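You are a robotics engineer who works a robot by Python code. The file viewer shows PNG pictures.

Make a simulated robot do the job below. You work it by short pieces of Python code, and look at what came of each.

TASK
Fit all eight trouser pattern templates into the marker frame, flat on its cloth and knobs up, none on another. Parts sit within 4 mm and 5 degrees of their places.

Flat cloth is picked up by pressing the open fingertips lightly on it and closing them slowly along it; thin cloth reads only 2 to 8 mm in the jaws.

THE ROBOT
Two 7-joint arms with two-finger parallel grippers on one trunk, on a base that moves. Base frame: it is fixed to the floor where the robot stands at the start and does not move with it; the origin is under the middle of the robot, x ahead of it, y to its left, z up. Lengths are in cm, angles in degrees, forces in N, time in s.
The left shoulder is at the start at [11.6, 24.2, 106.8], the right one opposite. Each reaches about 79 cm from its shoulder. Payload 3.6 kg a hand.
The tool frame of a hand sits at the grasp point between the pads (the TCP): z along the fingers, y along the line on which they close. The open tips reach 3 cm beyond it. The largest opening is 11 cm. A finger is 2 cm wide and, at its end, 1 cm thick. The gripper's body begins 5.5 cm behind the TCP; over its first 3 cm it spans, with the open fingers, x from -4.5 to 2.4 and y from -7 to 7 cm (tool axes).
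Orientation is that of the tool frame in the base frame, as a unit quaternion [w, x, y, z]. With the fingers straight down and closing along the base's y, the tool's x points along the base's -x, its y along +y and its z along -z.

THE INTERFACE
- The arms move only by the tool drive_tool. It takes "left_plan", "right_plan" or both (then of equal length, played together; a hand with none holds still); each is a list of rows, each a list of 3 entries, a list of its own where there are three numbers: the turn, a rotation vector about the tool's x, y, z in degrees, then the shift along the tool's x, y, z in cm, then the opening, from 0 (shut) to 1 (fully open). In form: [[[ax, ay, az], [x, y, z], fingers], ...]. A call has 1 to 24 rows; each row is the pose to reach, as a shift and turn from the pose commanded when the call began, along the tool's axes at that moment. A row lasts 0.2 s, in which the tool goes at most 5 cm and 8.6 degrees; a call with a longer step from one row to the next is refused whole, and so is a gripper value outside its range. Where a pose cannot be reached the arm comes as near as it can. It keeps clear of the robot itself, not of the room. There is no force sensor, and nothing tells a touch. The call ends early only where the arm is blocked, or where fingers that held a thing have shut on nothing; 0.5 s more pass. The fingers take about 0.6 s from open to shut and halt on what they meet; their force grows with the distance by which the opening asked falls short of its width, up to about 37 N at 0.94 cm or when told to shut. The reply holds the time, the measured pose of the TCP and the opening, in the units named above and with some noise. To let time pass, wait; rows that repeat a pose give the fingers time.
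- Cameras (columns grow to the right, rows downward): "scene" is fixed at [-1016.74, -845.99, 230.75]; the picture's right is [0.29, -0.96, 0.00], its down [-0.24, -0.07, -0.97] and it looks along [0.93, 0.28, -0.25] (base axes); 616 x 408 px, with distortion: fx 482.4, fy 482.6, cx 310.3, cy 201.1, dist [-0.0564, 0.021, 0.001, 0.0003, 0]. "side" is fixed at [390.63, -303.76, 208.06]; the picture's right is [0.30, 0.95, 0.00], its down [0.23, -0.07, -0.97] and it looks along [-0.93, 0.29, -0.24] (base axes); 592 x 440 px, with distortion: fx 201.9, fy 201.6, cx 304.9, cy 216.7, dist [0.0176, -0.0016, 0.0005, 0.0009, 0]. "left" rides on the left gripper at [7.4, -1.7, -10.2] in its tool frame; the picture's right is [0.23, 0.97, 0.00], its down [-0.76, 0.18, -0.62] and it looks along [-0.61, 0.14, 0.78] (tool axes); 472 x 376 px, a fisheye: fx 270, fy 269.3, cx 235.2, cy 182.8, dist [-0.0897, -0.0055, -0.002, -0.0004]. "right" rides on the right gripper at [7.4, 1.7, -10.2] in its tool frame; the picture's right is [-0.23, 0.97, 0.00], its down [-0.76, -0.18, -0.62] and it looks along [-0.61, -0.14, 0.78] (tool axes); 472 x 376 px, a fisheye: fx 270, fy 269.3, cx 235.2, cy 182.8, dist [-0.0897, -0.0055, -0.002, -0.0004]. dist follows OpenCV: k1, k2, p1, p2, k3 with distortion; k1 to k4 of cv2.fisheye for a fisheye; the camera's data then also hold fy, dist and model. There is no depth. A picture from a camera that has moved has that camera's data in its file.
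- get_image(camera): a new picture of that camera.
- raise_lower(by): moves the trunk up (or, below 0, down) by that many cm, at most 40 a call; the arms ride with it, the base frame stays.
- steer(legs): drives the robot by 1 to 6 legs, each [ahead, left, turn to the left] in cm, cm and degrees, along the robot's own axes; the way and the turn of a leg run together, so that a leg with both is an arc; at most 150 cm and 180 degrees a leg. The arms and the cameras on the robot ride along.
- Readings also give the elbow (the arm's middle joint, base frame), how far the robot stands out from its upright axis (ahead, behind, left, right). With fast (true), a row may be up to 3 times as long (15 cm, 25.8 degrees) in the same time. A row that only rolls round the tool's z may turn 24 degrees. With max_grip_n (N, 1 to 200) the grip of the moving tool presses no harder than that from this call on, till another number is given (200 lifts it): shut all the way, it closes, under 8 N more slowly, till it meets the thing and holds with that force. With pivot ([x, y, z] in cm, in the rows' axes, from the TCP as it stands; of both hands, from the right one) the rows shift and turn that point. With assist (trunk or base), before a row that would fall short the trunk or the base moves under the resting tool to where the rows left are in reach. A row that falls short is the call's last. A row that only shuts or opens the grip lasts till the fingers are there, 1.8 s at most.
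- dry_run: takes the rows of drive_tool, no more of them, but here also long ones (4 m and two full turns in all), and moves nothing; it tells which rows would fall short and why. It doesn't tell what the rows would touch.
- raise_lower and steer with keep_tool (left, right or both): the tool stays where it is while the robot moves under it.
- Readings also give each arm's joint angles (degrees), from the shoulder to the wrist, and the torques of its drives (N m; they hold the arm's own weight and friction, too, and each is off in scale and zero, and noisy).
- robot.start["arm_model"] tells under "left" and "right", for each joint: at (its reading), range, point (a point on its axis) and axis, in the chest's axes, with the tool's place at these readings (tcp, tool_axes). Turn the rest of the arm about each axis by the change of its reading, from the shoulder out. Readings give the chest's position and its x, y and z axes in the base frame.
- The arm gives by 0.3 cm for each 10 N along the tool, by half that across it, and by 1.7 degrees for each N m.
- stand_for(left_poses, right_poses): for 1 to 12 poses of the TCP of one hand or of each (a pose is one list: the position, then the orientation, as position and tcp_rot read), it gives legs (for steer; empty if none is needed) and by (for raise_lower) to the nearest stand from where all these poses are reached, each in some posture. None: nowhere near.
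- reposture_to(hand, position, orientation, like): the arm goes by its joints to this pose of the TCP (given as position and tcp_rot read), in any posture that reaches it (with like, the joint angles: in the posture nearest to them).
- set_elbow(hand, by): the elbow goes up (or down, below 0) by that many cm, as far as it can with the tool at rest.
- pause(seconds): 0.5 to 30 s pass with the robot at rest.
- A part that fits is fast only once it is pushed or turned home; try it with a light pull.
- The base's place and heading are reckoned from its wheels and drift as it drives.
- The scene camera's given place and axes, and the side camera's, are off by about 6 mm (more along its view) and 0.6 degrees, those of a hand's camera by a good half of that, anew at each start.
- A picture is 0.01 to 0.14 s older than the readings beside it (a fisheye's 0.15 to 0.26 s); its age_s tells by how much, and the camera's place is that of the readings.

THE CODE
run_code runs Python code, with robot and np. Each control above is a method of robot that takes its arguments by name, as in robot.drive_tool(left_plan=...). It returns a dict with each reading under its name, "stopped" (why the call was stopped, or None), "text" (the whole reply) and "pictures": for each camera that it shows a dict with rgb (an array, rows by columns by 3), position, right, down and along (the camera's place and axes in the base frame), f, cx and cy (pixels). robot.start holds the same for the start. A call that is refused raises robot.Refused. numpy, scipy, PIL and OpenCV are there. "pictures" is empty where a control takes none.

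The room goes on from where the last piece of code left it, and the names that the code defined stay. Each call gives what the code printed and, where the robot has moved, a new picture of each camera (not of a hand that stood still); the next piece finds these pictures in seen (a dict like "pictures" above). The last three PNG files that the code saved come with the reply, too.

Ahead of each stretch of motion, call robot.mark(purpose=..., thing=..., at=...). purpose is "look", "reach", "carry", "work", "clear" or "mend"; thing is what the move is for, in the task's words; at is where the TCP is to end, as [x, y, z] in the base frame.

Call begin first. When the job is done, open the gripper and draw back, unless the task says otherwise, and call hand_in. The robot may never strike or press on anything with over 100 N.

Request:
begin()

```text
The code runs in /workdir/runs/start0.
t: 0.0
left_position: [49.77, 26.7, 109.03]
left_tcp_rot: [0.0, -0.024, 1.0, 0.001]
left_gripper_width: 11.0
left_joint angles: [143.3, 49.4, -101.8, 98.0, 163.8, -130.3, 99.3]
left_joint torques: [11.94, -3.42, 5.92, -2.31, 0.05, 0.15, 0.0]
left_elbow: [29.8, 46.05, 119.95]
right_position: [46.52, -24.06, 107.11]
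right_tcp_rot: [-0.001, 0.0, 1.0, 0.0]
right_gripper_width: 10.98
right_joint angles: [140.5, 51.1, -97.6, 108.3, -108.2, 127.3, -166.7]
right_joint torques: [15.55, -2.72, 5.41, -2.84, -0.05, 0.11, 0.01]
right_elbow: [29.84, -46.57, 118.77]
trunk travel left (down, up): [-18.6, 57.7]
robot x, y, heading: [-0.09, 0.15, -0.3]
stands out: [55.2, 30.9, 53.1, 53.4]
chest position: [9.64, -0.1, 107.29]
chest axes: [[0.9634, 0.0, -0.2682], [0.0, 1.0, 0.0], [0.2682, 0.0, 0.9634]]
at 0 s; pictures: scene, right, left, side
```

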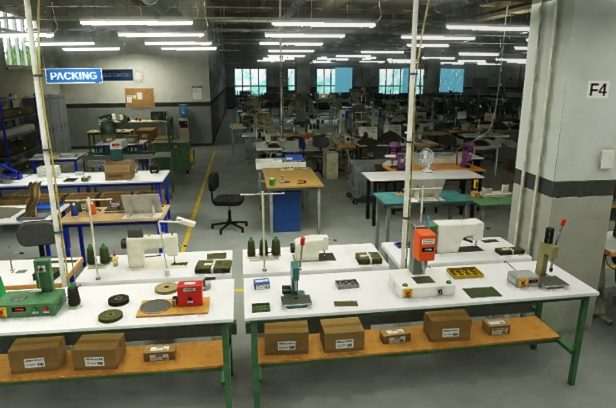

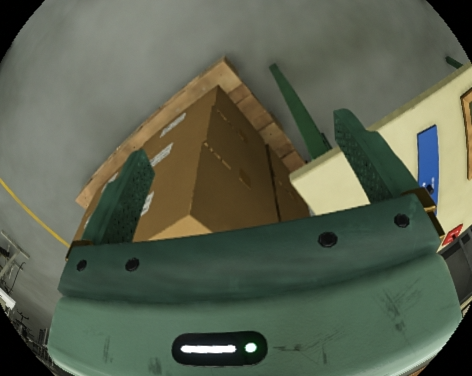

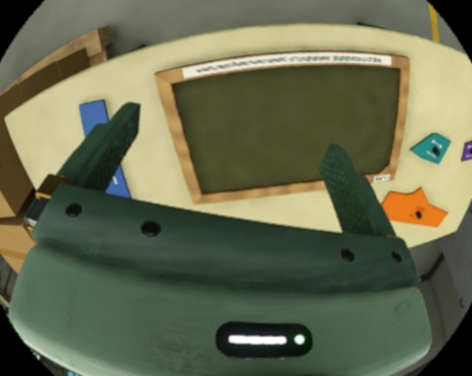

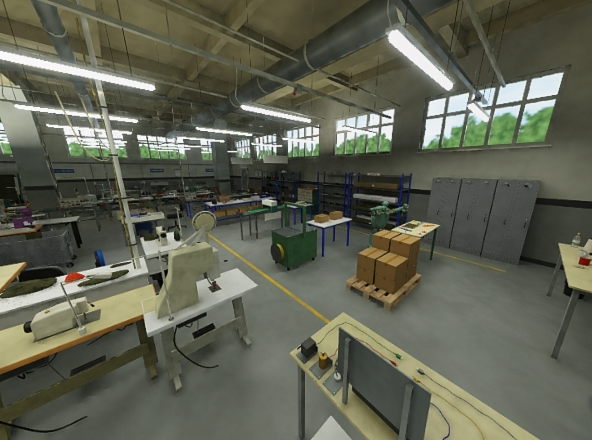

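```python
import cv2, json
from PIL import Image
S=robot.start
print(S.keys())
for k,p in S['pictures'].items():
    print(k,{a:(b if a!='rgb' else b.shape) for a,b in p.items()})
print(json.dumps(S['arm_model'],default=str))
def up(rgb,name,s=3,box=None):
    im=Image.fromarray(rgb)
    if box: im=im.crop(box)
    im.resize((int(im.width*s),int(im.height*s)),Image.BICUBIC).save(name)
up(S['pictures']['left']['rgb'],'l.png')
up(S['pictures']['right']['rgb'],'r.png')
up(S['pictures']['side']['rgb'],'s.png',10,(350,190,460,280))
```

```text
dict_keys(['stopped', 'text', 't', 'left_position', 'left_tcp_rot', 'left_gripper_width', 'left_joint angles', 'left_joint torques', 'left_elbow', 'right_position', 'right_tcp_rot', 'right_gripper_width', 'right_joint angles', 'right_joint torques', 'right_elbow', 'trunk travel left (down, up)', 'robot x, y, heading', 'stands out', 'chest position', 'chest axes', 'pictures', 'arm_model'])
scene {'position': array([-1016.74,  -845.99,   230.75]), 'right': array([ 0.2927, -0.9562,  0.    ]), 'down': array([-0.2422, -0.0742, -0.9674]), 'along': array([ 0.925 ,  0.2832, -0.2533]), 'f': 482.4, 'cx': 310.3, 'cy': 201.1, 'fy': 482.6, 'dist': array([-0.0564,  0.021 ,  0.001 ,  0.0003,  0.    ]), 'model': 'radial', 'age_s': 0.037, 'rgb': (408, 616, 3)}
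right {'position': array([ 39.22, -22.48, 117.43]), 'right': array([2.268e-01, 9.740e-01, 7.000e-04]), 'down': array([ 0.7629, -0.1781,  0.6216]), 'along': array([ 0.6054, -0.1404, -0.7833]), 'f': 270.0, 'cx': 235.2, 'cy': 182.8, 'fy': 269.3, 'dist': array([-0.0897, -0.0055, -0.002 , -0.0004]), 'model': 'fisheye', 'age_s': 0.225, 'rgb': (376, 472, 3)}
left {'position': array([ 42.48,  24.54, 119.37]), 'right': array([-0.2747,  0.9616,  0.0017]), 'down': array([0.7529, 0.2141, 0.6223]), 'along': array([ 0.5981,  0.1723, -0.7828]), 'f': 270.0, 'cx': 235.2, 'cy': 182.8, 'fy': 269.3, 'dist': array([-0.0897, -0.0055, -0.002 , -0.0004]), 'model': 'fisheye', 'age_s': 0.179, 'rgb': (376, 472, 3)}
side {'position': array([ 390.63, -303.76,  208.06]), 'right': array([0.2972, 0.9548, 0.    ]), 'down': array([ 0.2279, -0.0709, -0.9711]), 'along': array([-0.9272,  0.2886, -0.2387]), 'f': 201.9, 'cx': 304.9, 'cy': 216.7, 'fy': 201.6, 'dist': array([ 0.0176, -0.0016,  0.0005,  0.0009,  0.    ]), 'model': 'radial', 'age_s': 0.036, 'rgb': (440, 592, 3)}
{"left": {"at": [143.34, 49.37, -101.84, 98.04, 163.85, -130.26, 99.35], "range": [[-66.0, 170.0], [-23.0, 147.0], [-147.0, 147.0], [2.0, 144.0], [-164.0, 164.0], [-164.0, 164.0], [-172.0, 172.0]], "point": [[1.93, 17.37, 0.01], [1.93, 24.17, 0.01], [5.56, 31.27, 4.9], [15.82, 45.99, 17.7], [22.23, 41.13, 23.05], [32.96, 26.69, 30.8], [34.43, 26.69, 25.51]], "axis": [[0.0, -1.0, 0.0], [-0.8025, 0.0, 0.5966], [-0.3885, -0.7589, -0.5226], [0.6926, 0.1336, -0.7089], [-0.5475, 0.7372, -0.3959], [-0.963, 0.0981, 0.251], [-0.2683, 0.0001, 0.9633]], "slides": [false, false, false, false, false, false, false], "tcp": [38.05, 26.69, 12.5], "tool_axes": [[-0.9621, -0.0497, -0.268], [-0.0478, 0.9988, -0.0134], [0.2683, -0.0001, -0.9633]]}, "right":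 {"at": [140.46, 51.11, -97.57, 108.3, -108.16, 127.32, -166.73], "range": [[-66.0, 170.0], [-23.0, 147.0], [-147.0, 147.0], [2.0, 144.0], [-164.0, 164.0], [-164.0, 164.0], [-172.0, 172.0]], "point": [[1.93, -17.37, 0.01], [1.93, -24.17, 0.01], [5.66, -31.46, 4.55], [16.11, -46.64, 16.62], [21.79, -40.53, 21.5], [30.35, -24.17, 28.03], [31.82, -24.17, 22.74]], "axis": [[0.0, -1.0, 0.0], [0.7716, 0.0, -0.6361], [0.3994, -0.7783, 0.4844], [-0.6997, 0.0827, 0.7097], [0.437, 0.8353, 0.3336], [-0.0576, 0.8427, -0.5353], [0.2678, -0.0001, -0.9635]], "slides": [false, false, false, false, false, false, false], "tcp": [35.44, -24.17, 9.73], "tool_axes": [[-0.9635, -0.0001, -0.2678], [-0.0001, 1.0, -0.0002], [0.2678, -0.0001, -0.9635]]}}
at 0 s; pictures: l.png, r.png, s.png
```

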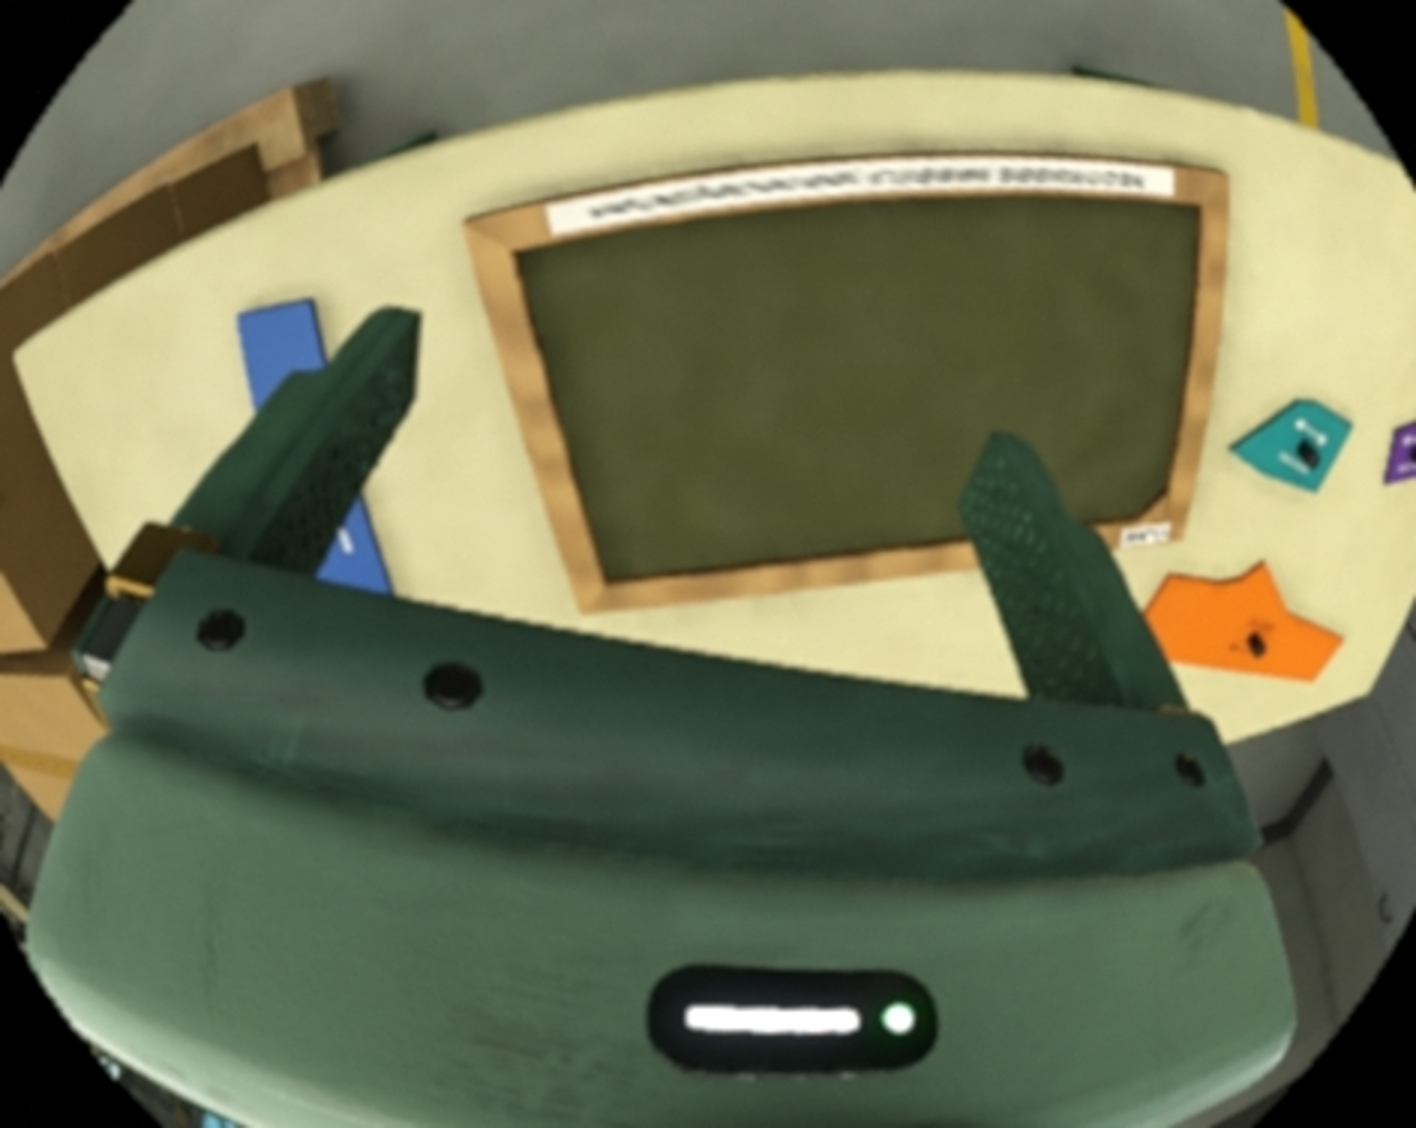

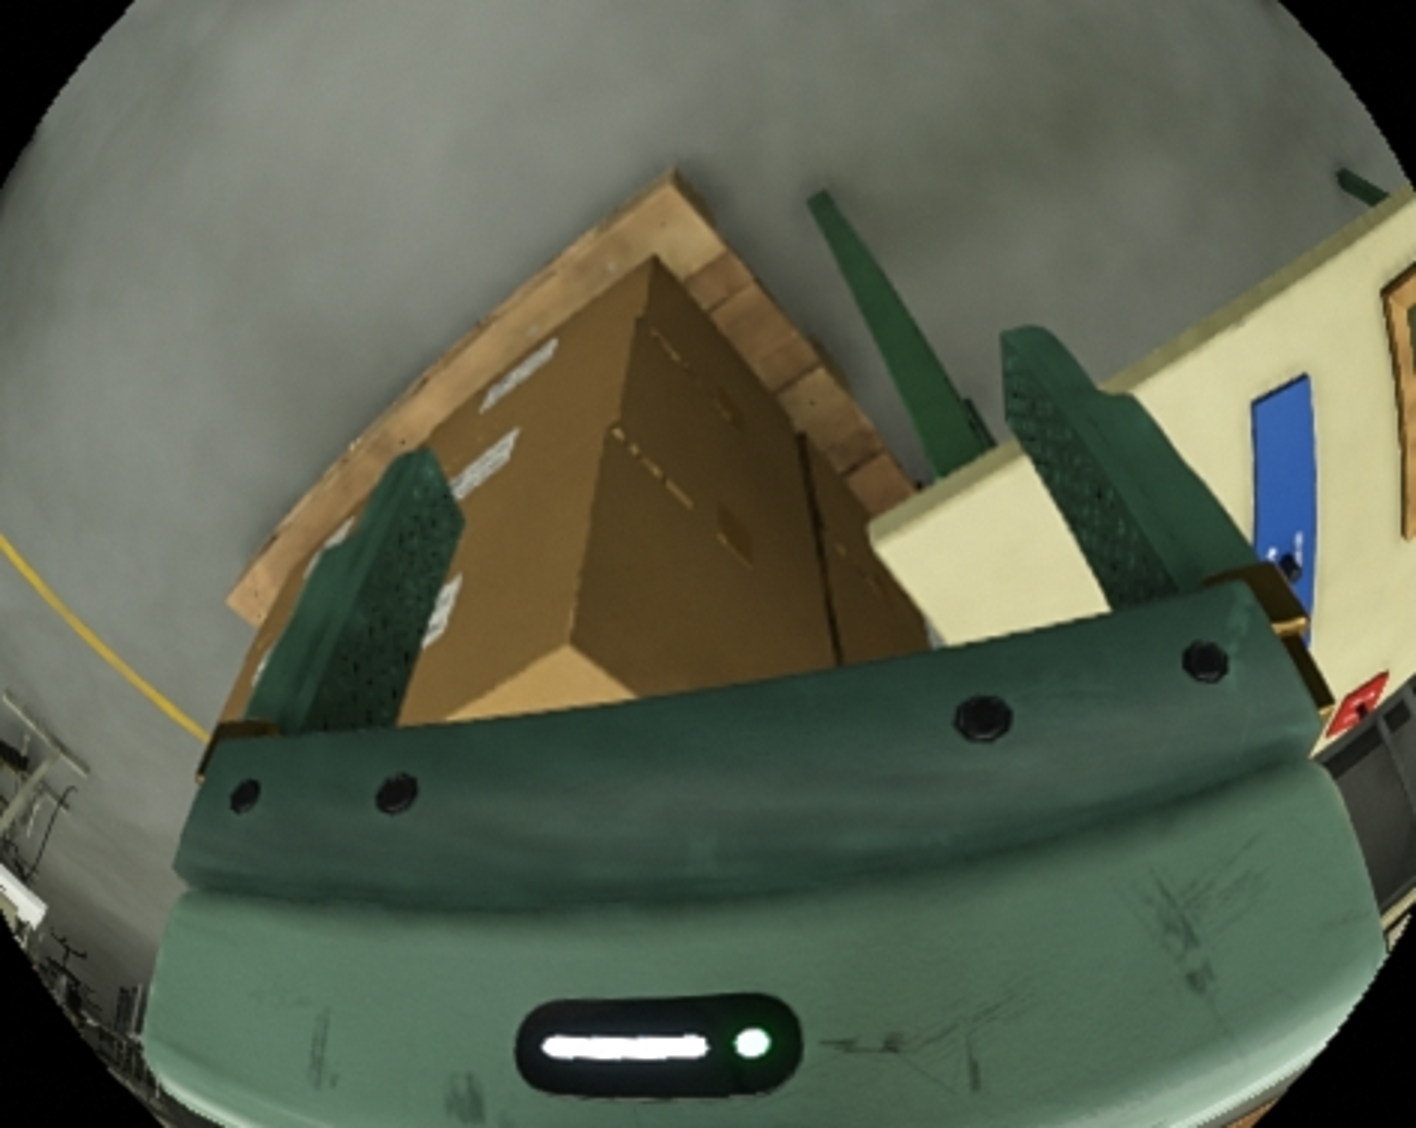

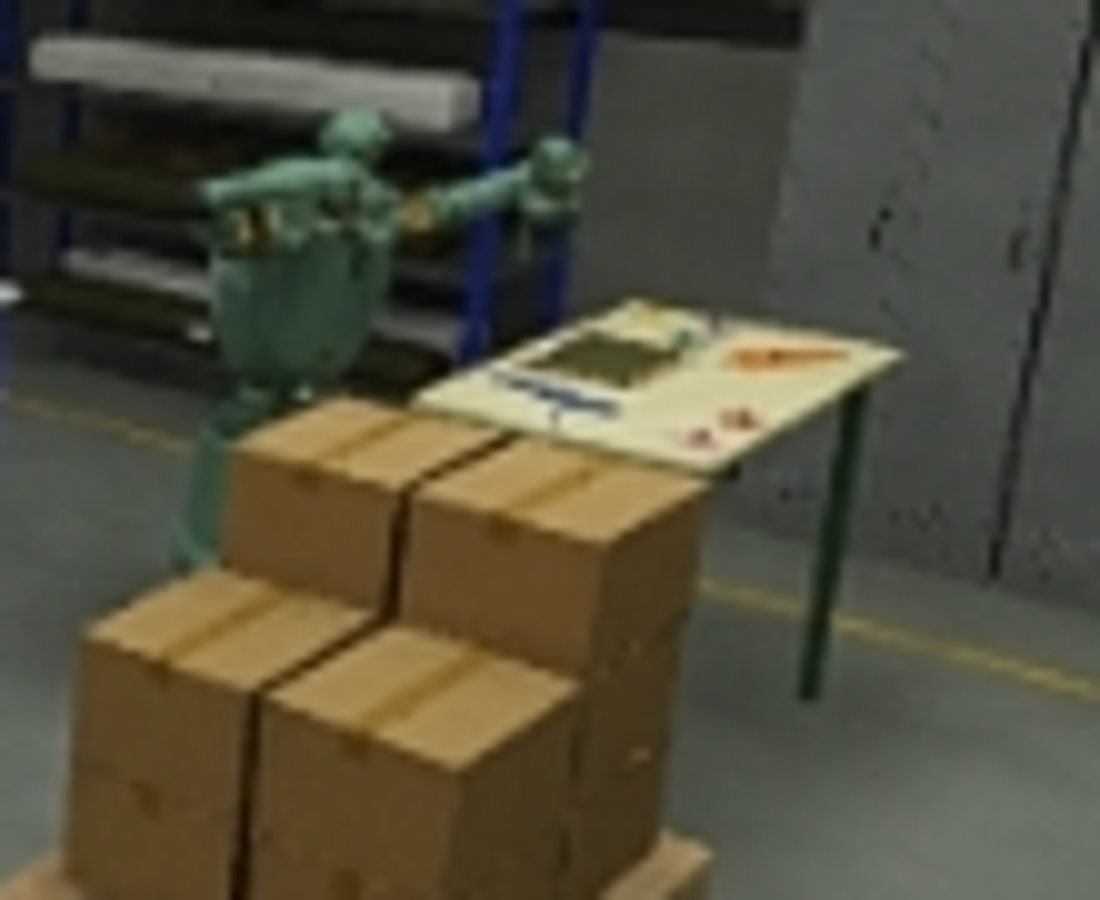

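```python
from scipy.spatial.transform import Rotation as Rot
def camR(p): return np.array([p['right'],p['down'],p['along']],float)
def proj(p,P):
    P=np.asarray(P,float); X=(P-p['position'])@camR(p).T
    if p['model']=='fisheye':
        r=np.hypot(X[...,0],X[...,1]); th=np.arctan2(r,X[...,2]); k=p['dist']
        td=th*(1+k[0]*th**2+k[1]*th**4+k[2]*th**6+k[3]*th**8)
        s=td/np.maximum(r,1e-9)
        u=p['f']*X[...,0]*s+p['cx']; v=p['fy']*X[...,1]*s+p['cy']
        bad=th>1.35
        u=np.where(bad,-1e4,u); v=np.where(bad,-1e4,v)
    else:
        x=X[...,0]/X[...,2]; y=X[...,1]/X[...,2]; k1,k2,p1,p2,k3=p['dist']; r2=x*x+y*y
        d=1+k1*r2+k2*r2**2+k3*r2**3
        u=p['f']*(x*d+2*p1*x*y+p2*(r2+2*x*x))+p['cx']; v=p['fy']*(y*d+p1*(r2+2*y*y)+2*p2*x*y)+p['cy']
    return np.stack([u,v],-1)
def ray(p,uv):
    uv=np.asarray(uv,float); x=(uv[...,0]-p['cx'])/p['f']; y=(uv[...,1]-p['cy'])/p['fy']
    if p['model']=='fisheye':
        td=np.hypot(x,y); th=td.copy(); k=p['dist']
        for i in range(30):
            f=th*(1+k[0]*th**2+k[1]*th**4+k[2]*th**6+k[3]*th**8)-td
            df=1+3*k[0]*th**2+5*k[1]*th**4+7*k[2]*th**6+9*k[3]*th**8
            th=th-f/df
        s=np.sin(th)/np.maximum(td,1e-9)
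        d=np.stack([x*s,y*s,np.cos(th)],-1)
    else:
        K=np.array([[p['f'],0,p['cx']],[0,p['fy'],p['cy']],[0,0,1]])
        q=cv2.undistortPoints(uv.reshape(-1,1,2),K,p['dist']).reshape(uv.shape)
        d=np.concatenate([q,np.ones(q.shape[:-1]+(1,))],-1); d/=np.linalg.norm(d,axis=-1,keepdims=True)
    return d@camR(p)
def onz(p,uv,z):
    d=ray(p,uv); t=(z-p['position'][2])/d[...,2]
    return p['position']+d*t[...,None]
def tri(obs):
    A=np.zeros((3,3));b=np.zeros(3)
    for p,uv in obs:
        d=ray(p,uv);M=np.eye(3)-np.outer(d,d);A+=M;b+=M@p['position']
    X=np.linalg.solve(A,b)
    return X,[np.round(proj(p,X)-uv,1) for p,uv in obs]
L0=S['pictures']['left'];R0=S['pictures']['right'];SD=S['pictures']['side']
f3=lambda a:(np.array(a)+.5)/3-.5
for a,b in [((238,316),(1253,404)),((313,299),(1308,376)),((14,355),(872,543)),((467,221),(1384,295))]:
    print(tri([(L0,f3(a)),(R0,f3(b))]))
def ortho(p,z,x0,x1,y0,y1,res,rgb=None):
    # picture: up=+x, left=+y
    xs=np.arange(x1,x0,-res); ys=np.arange(y1,y0,-res)
    X,Y=np.meshgrid(xs,ys,indexing='ij')
    uv=proj(p,np.stack([X,Y,np.full_like(X,z)],-1)).astype(np.float32)
    return cv2.remap(p['rgb'] if rgb is None else rgb,uv[...,0],uv[...,1],cv2.INTER_CUBIC)
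```

```text
(array([60.94062028,  3.97781896, 84.67783591]), [array([-0.6,  1.9]), array([-0.2, -1.8])])
(array([59.43822324,  8.76843868, 84.63868059]), [array([-0.8,  2.5]), array([-0.2, -2.3])])
(array([ 66.25736699, -19.78034331,  84.04176431]), [array([-0.4,  1.2]), array([-0.1, -1.7])])
(array([54.03446647, 16.51636594, 84.79570471]), [array([-0.9,  2.5]), array([-0.2, -2. ])])
at 0 s; pictures: none, as the robot has not moved
```

```python
def grid(im,x0,x1,y0,y1,res,step=10,col=(255,0,0)):
    im=im.copy()
    for x in np.arange(np.ceil(x0/step)*step,x1,step):
        r=int(round((x1-x)/res)); cv2.line(im,(0,r),(im.shape[1],r),col,1); cv2.putText(im,'x%g'%x,(2,r-2),0,0.4,(0,255,255),1)
    for y in np.arange(np.ceil(y0/step)*step,y1,step):
        c=int(round((y1-y)/res)); cv2.line(im,(c,0),(c,im.shape[0]),col,1); cv2.putText(im,'y%g'%y,(c+2,12),0,0.4,(0,255,255),1)
    return im
B=(-10,150,-50,150,0.16)
Image.fromarray(grid(ortho(L0,84,*B),*B)).save('l.png')
Image.fromarray(grid(ortho(R0,84,*B),*B)).save('r.png')
Image.fromarray(grid(ortho(SD,84,*B),*B)).save('s.png')
```

```text
at 0 s; pictures: l.png, r.png, s.png
```

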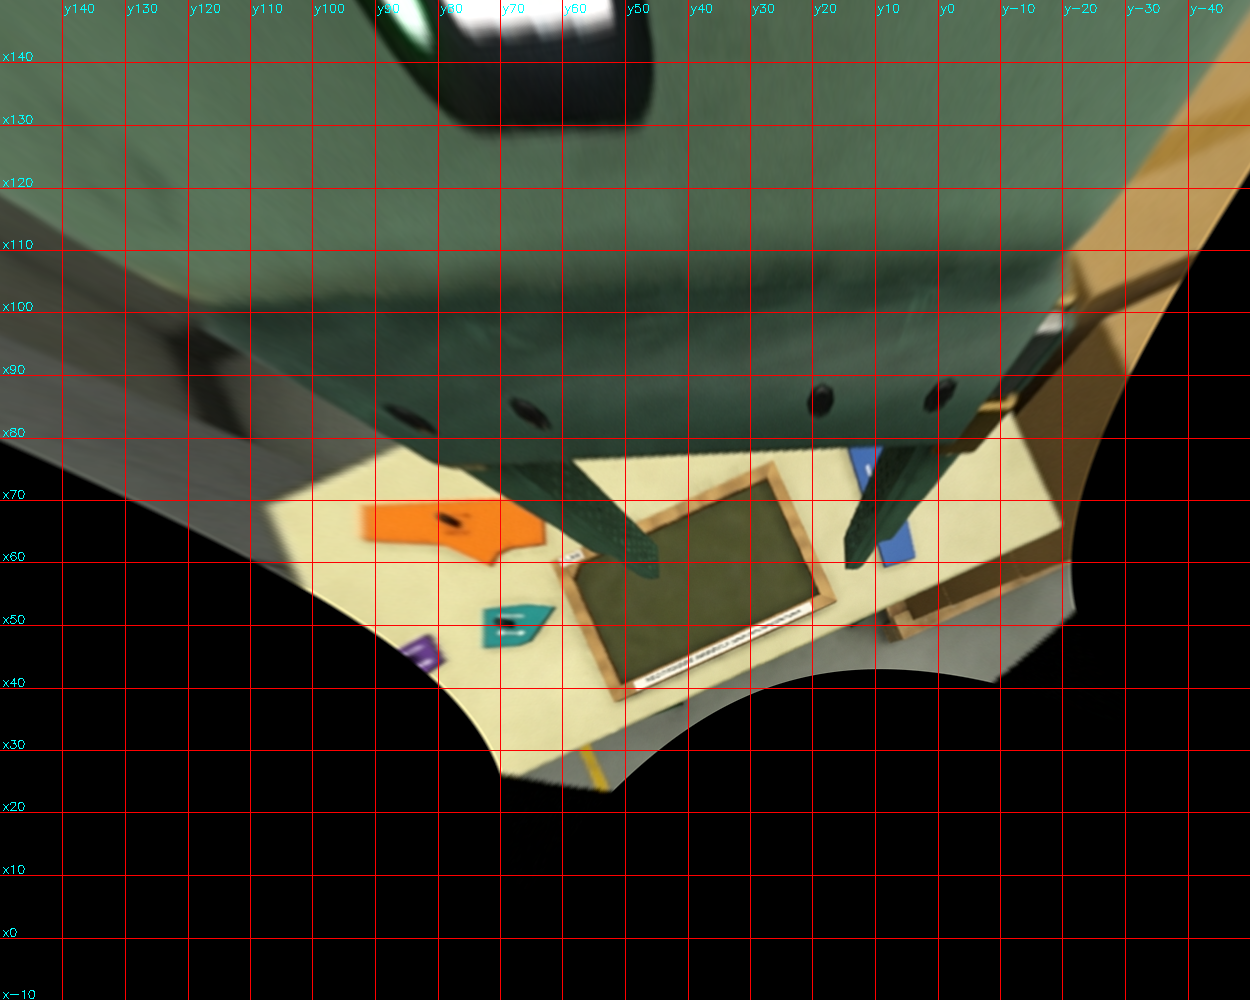

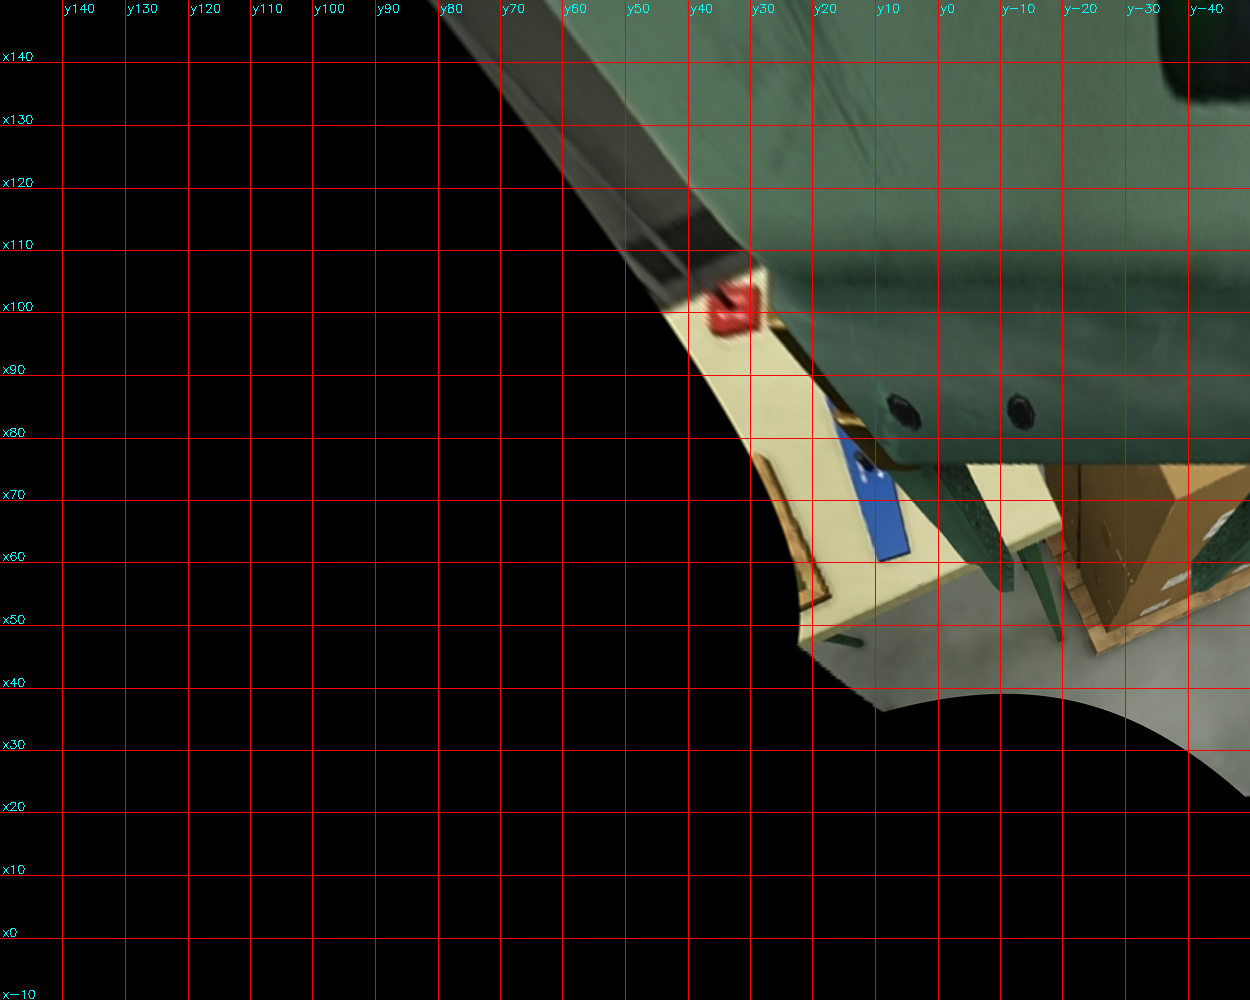

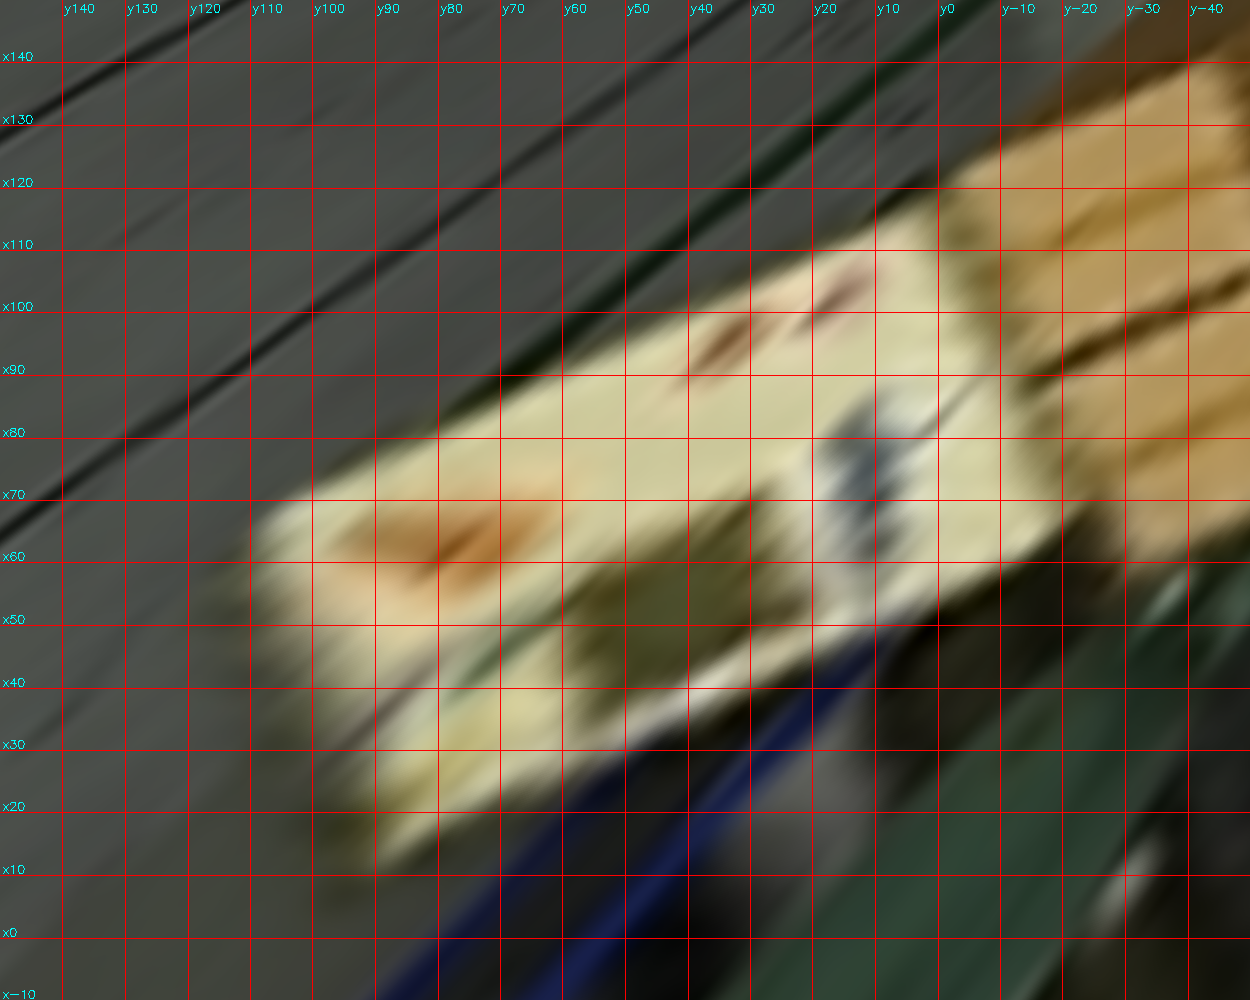

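```python
def shot(cam,n=6):
    ims=[];ps=[]
    for i in range(n):
        r=robot.get_image(camera=cam); p=r['pictures'][cam]; ims.append(p['rgb'].astype(np.float32)); ps.append(p)
    p=dict(ps[-1]); p['f32']=np.mean(ims,0); p['rgb']=np.clip(p['f32']+.5,0,255).astype(np.uint8)
    for k in ('position','right','down','along'): p[k]=np.mean([q[k] for q in ps],0)
    p['pos_sd']=np.std([q['position'] for q in ps],0); p['r']=r; p['cam']=cam
    p['noise']=np.std(ims,0).mean()
    return p
sd=shot('side'); sc=shot('scene')
print(sd['r']['text'],sd['noise'],sc['noise'])
up(sd['rgb'],'s.png',10,(350,190,460,290))
up(sc['rgb'],'c.png',10,(80,100,190,190))
l0=shot('left');r0=shot('right');print(l0['pos_sd'],l0['noise'],r0['noise'],l0['position'],L0['position'])
up(l0['rgb'][::-1,::-1].copy(),'l.png',6,(60,180,320,340))
print(l0['r']['text'])
```

```text
taken 0.6630143 0.6602198
[0.00000000e+00 3.55271368e-15 0.00000000e+00] 1.7256303 4.3283277 [ 42.48  24.54 119.37] [ 42.48  24.54 119.37]
taken
at 0 s; pictures: s.png, c.png, l.png
```

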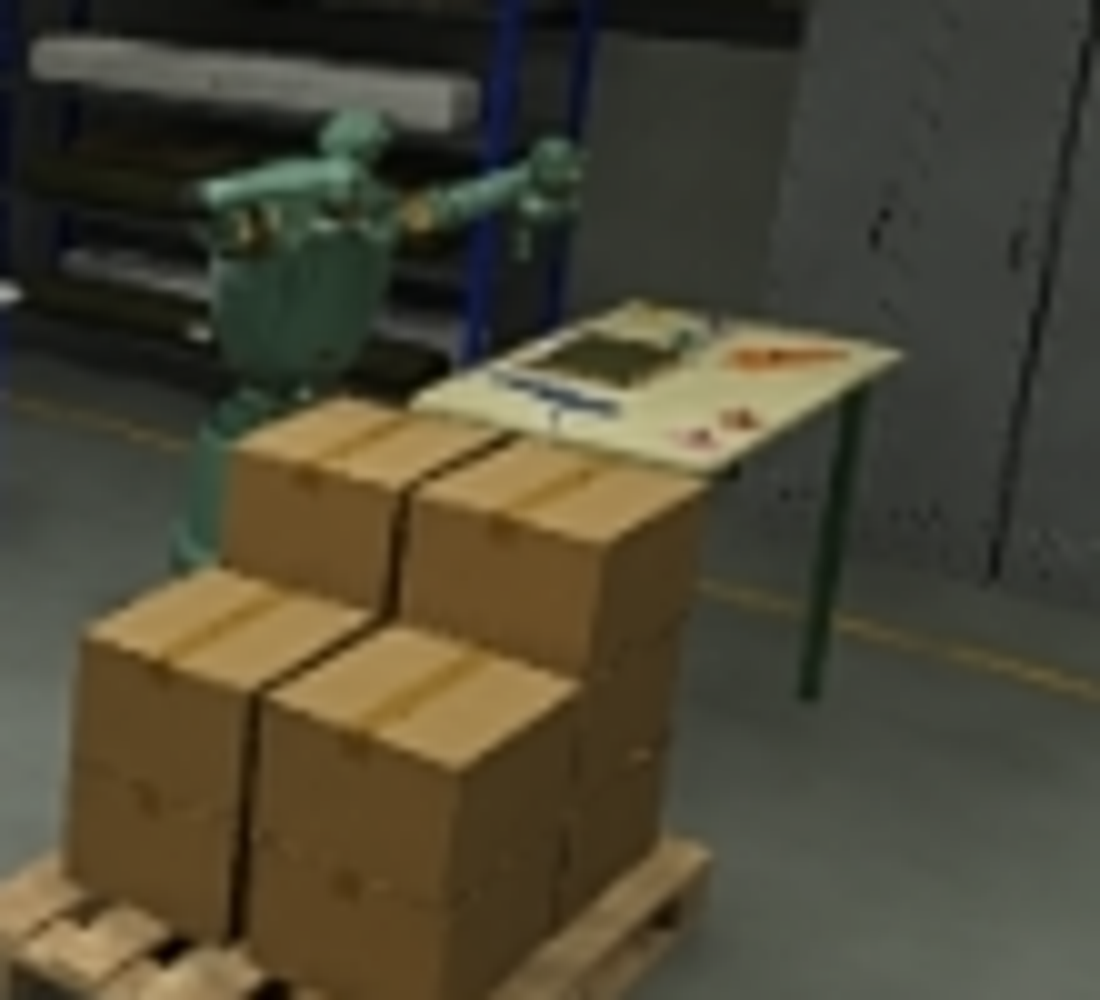

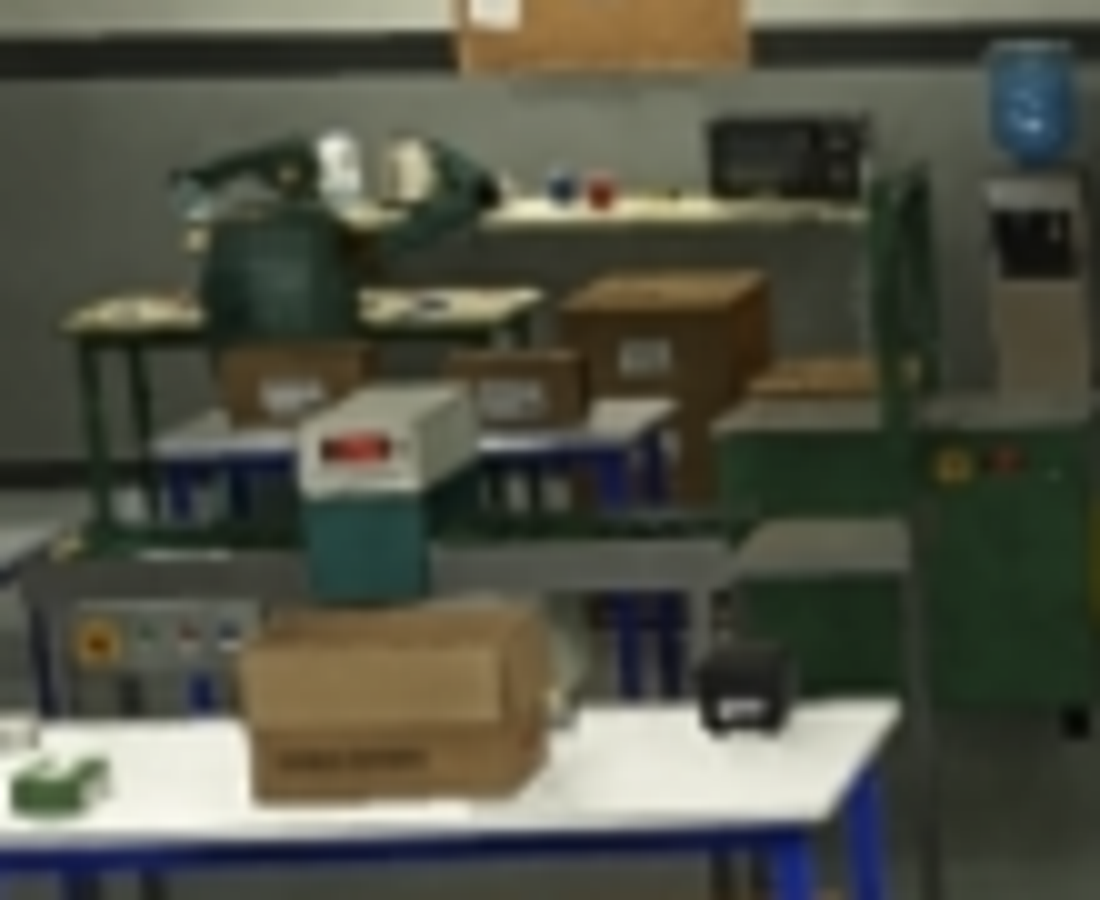

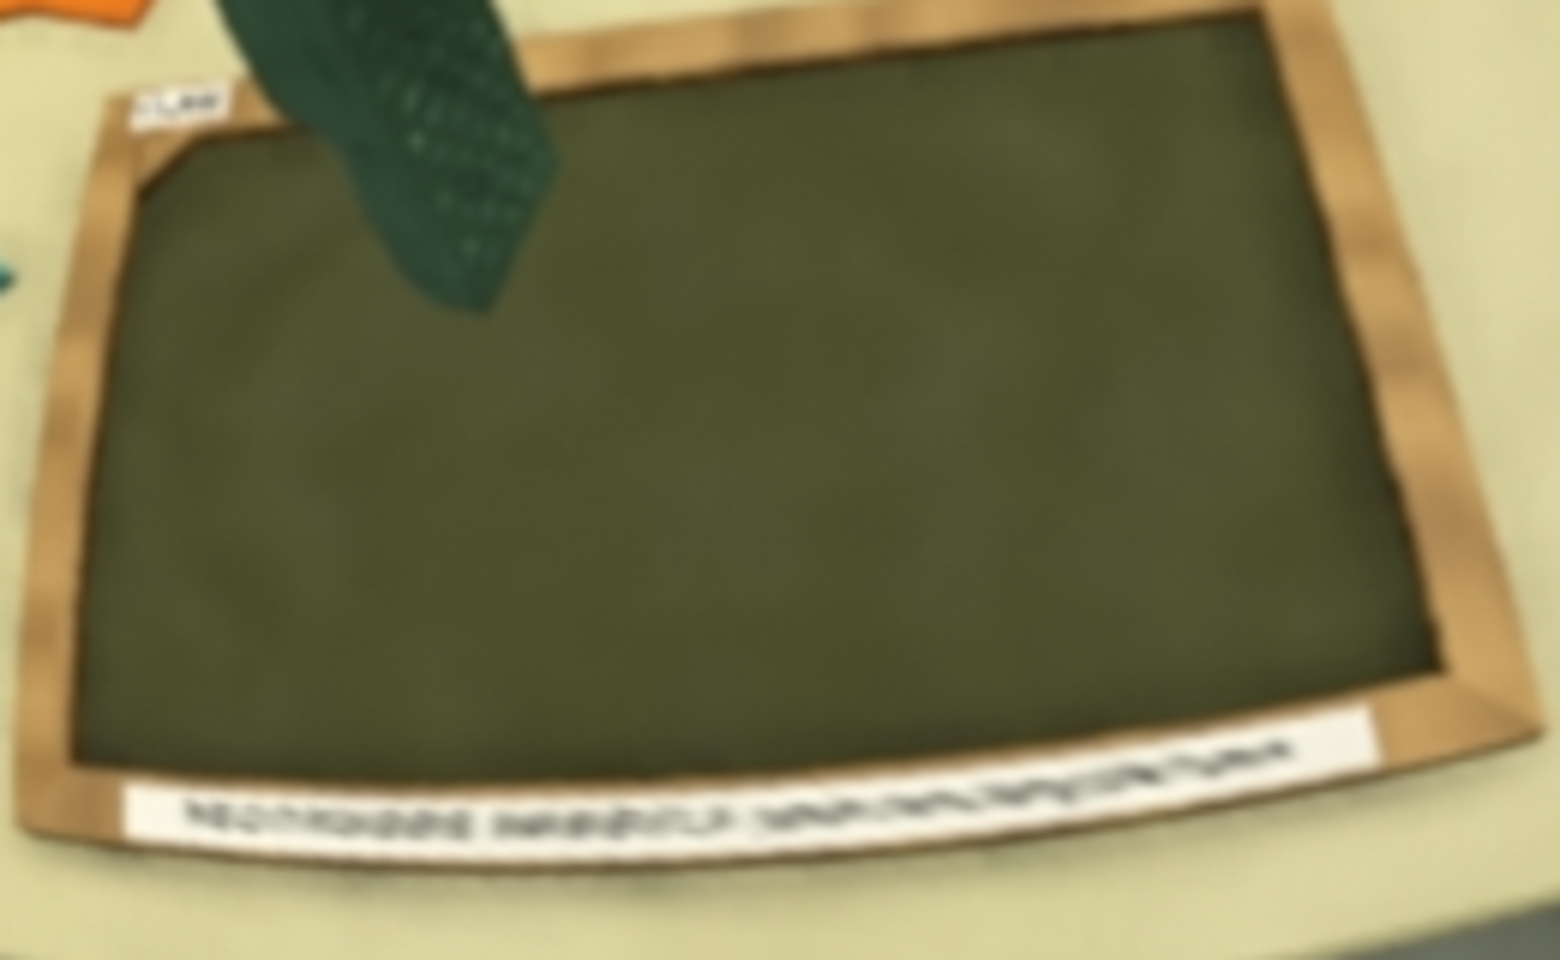

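```python
H=np.radians(24.3)
def T2B(u,v,z=0): return np.array([u*np.cos(H)-v*np.sin(H),u*np.sin(H)+v*np.cos(H),z])
def B2T(P): P=np.asarray(P); return np.stack([P[...,0]*np.cos(H)+P[...,1]*np.sin(H),-P[...,0]*np.sin(H)+P[...,1]*np.cos(H),P[...,2]],-1)
RD=np.diag([-1.,1,-1])
def Rdown(yaw,tilt=0):
    # yaw in base deg; tilt>0 : fingers lean forward (away)
    return Rot.from_euler('z',yaw,degrees=True).as_matrix()@Rot.from_euler('y',-tilt,degrees=True).as_matrix()@RD
def q_of(R): q=Rot.from_matrix(R).as_quat(); return [float(q[3]),*map(float,q[:3])]
def R_of(q): return Rot.from_quat([q[1],q[2],q[3],q[0]]).as_matrix()
def pose(u,v,z,yaw=0,tilt=0): return [*map(float,T2B(u,v,z)),*q_of(Rdown(yaw+24.3,tilt))]
LP=[pose(92,43,88),pose(74,41,88),pose(75,57,88),pose(60,60,88),pose(62,12,88),pose(75,0,88)]
RP=[pose(73,-21,88),pose(103,-12,88),pose(101,-29,88),pose(73,-33,88),pose(62,12,88),pose(75,25,88)]
print(robot.stand_for(left_poses=LP,right_poses=RP)['text'])
print(robot.stand_for(left_poses=LP)['text'])
print(robot.stand_for(right_poses=RP)['text'])
# torso outline in side camera on plane y=0
for uv in [(385,270),(380,310),(365,345),(345,372),(310,395),(210,300),(200,430),(175,560)]:
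    q=np.array([350+uv[0]/10-.45,190+uv[1]/10-.45]);d=ray(sd,q);t=(0-sd['position'][1])/d[1];print(uv,np.round(sd['position']+t*d))
```

```text
legs: None
by: None
legs: [[15.0, 22.5, 0.0]]
by: -10.0
legs: [[37.5, 15.0, 0.0], [0.0, 0.0, 60.0]]
by: 20.0
(385, 270) [ 31.   0. 102.]
(380, 310) [31.  0. 93.]
(365, 345) [27.  0. 84.]
(345, 372) [21.  0. 76.]
(310, 395) [10.  0. 67.]
(210, 300) [-30.   0.  80.]
(200, 430) [-30.   0.  45.]
(175, 560) [-36.   0.   8.]
at 0 s; pictures: scene, side
```

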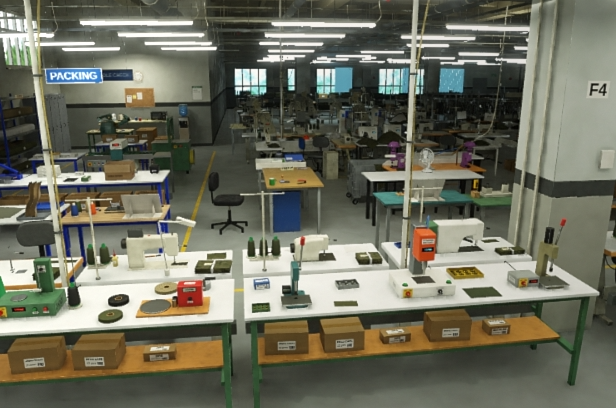

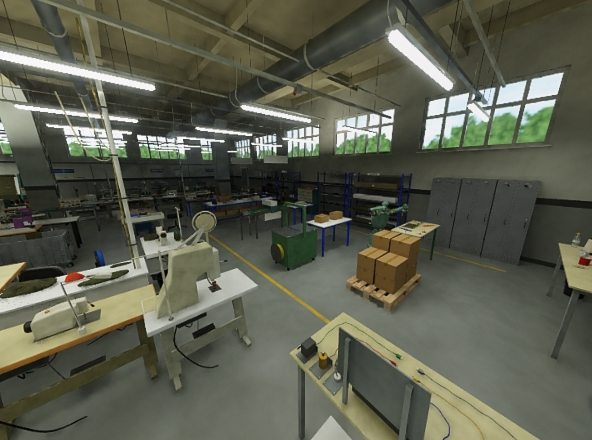

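```python
VIEWS=[]
last=S
def grab(cam,tag,n=6):
    p=shot(cam,n); p['tag']=tag; p['base']=list(last['robot x, y, heading']); p['stand']=STAND
    p['tcp']=np.array(last[cam+'_position']); p['q']=list(last[cam+'_tcp_rot']); p['w']=last[cam+'_gripper_width']
    p['id']=len(VIEWS); VIEWS.append(p); return p
STAND=0
grab('left','start');grab('right','start')
tgt=T2B(7,12)[:2]-np.array([-0.09,0.15]); th=24.6
a=np.radians(-0.3+th/2); d=np.array([[np.cos(a),np.sin(a)],[-np.sin(a),np.cos(a)]])@tgt/np.sinc(th/360)
print(d)
robot.mark(purpose='reach',thing='trouser pattern templates and marker frame',at=[*map(float,T2B(56.8,38.7,109))])
last=robot.steer(legs=[[float(d[0]),float(d[1]),th]]); print(last['text'])
STAND=1
l1=grab('left','s1');r1=grab('right','s1')
def orthoT(p,z,u0,u1,v0,v1,res,rgb=None):
    us=np.arange(u1,u0,-res); vs=np.arange(v1,v0,-res)
    U,V=np.meshgrid(us,vs,indexing='ij')
    uv=proj(p,np.stack([U*np.cos(H)-V*np.sin(H),U*np.sin(H)+V*np.cos(H),np.full_like(U,z)],-1)).astype(np.float32)
    return cv2.remap(p['rgb'] if rgb is None else rgb,uv[...,0],uv[...,1],cv2.INTER_CUBIC)
B=(45,115,-50,75,0.09)
Image.fromarray(grid(orthoT(l1,84.4,*B),*B)).save('l.png')
Image.fromarray(grid(orthoT(r1,84.4,*B),*B)).save('r.png')
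```

```text
[ 4.37331471 13.1511056 ]
t: 2.2
left_position: [35.52, 59.1, 109.0]
left_tcp_rot: [-0.001, -0.239, 0.971, -0.001]
left_gripper_width: 11.0
left_joint angles: [143.3, 49.4, -101.9, 98.0, 163.9, -130.3, 99.3]
left_joint torques: [12.1, -3.71, 5.76, -2.16, 0.01, 0.15, -0.01]
left_elbow: [9.28, 68.21, 120.0]
right_position: [53.79, 11.4, 107.0]
right_tcp_rot: [-0.002, -0.215, 0.977, 0.0]
right_gripper_width: 10.98
right_joint angles: [140.4, 51.1, -97.6, 108.2, -108.2, 127.3, -166.8]
right_joint torques: [15.66, -2.42, 5.58, -2.8, -0.04, 0.07, -0.02]
right_elbow: [47.83, -15.89, 118.83]
trunk travel left (down, up): [-18.6, 57.7]
robot x, y, heading: [1.46, 14.19, 24.9]
stands out: [55.2, 30.1, 53.1, 53.5]
chest position: [10.2, 17.91, 107.22]
chest axes: [[0.8748, 0.4036, -0.268], [-0.4189, 0.908, 0.0003], [0.2435, 0.1121, 0.9634]]
at 2 s; pictures: scene, right, left, side, l.png, r.png
```

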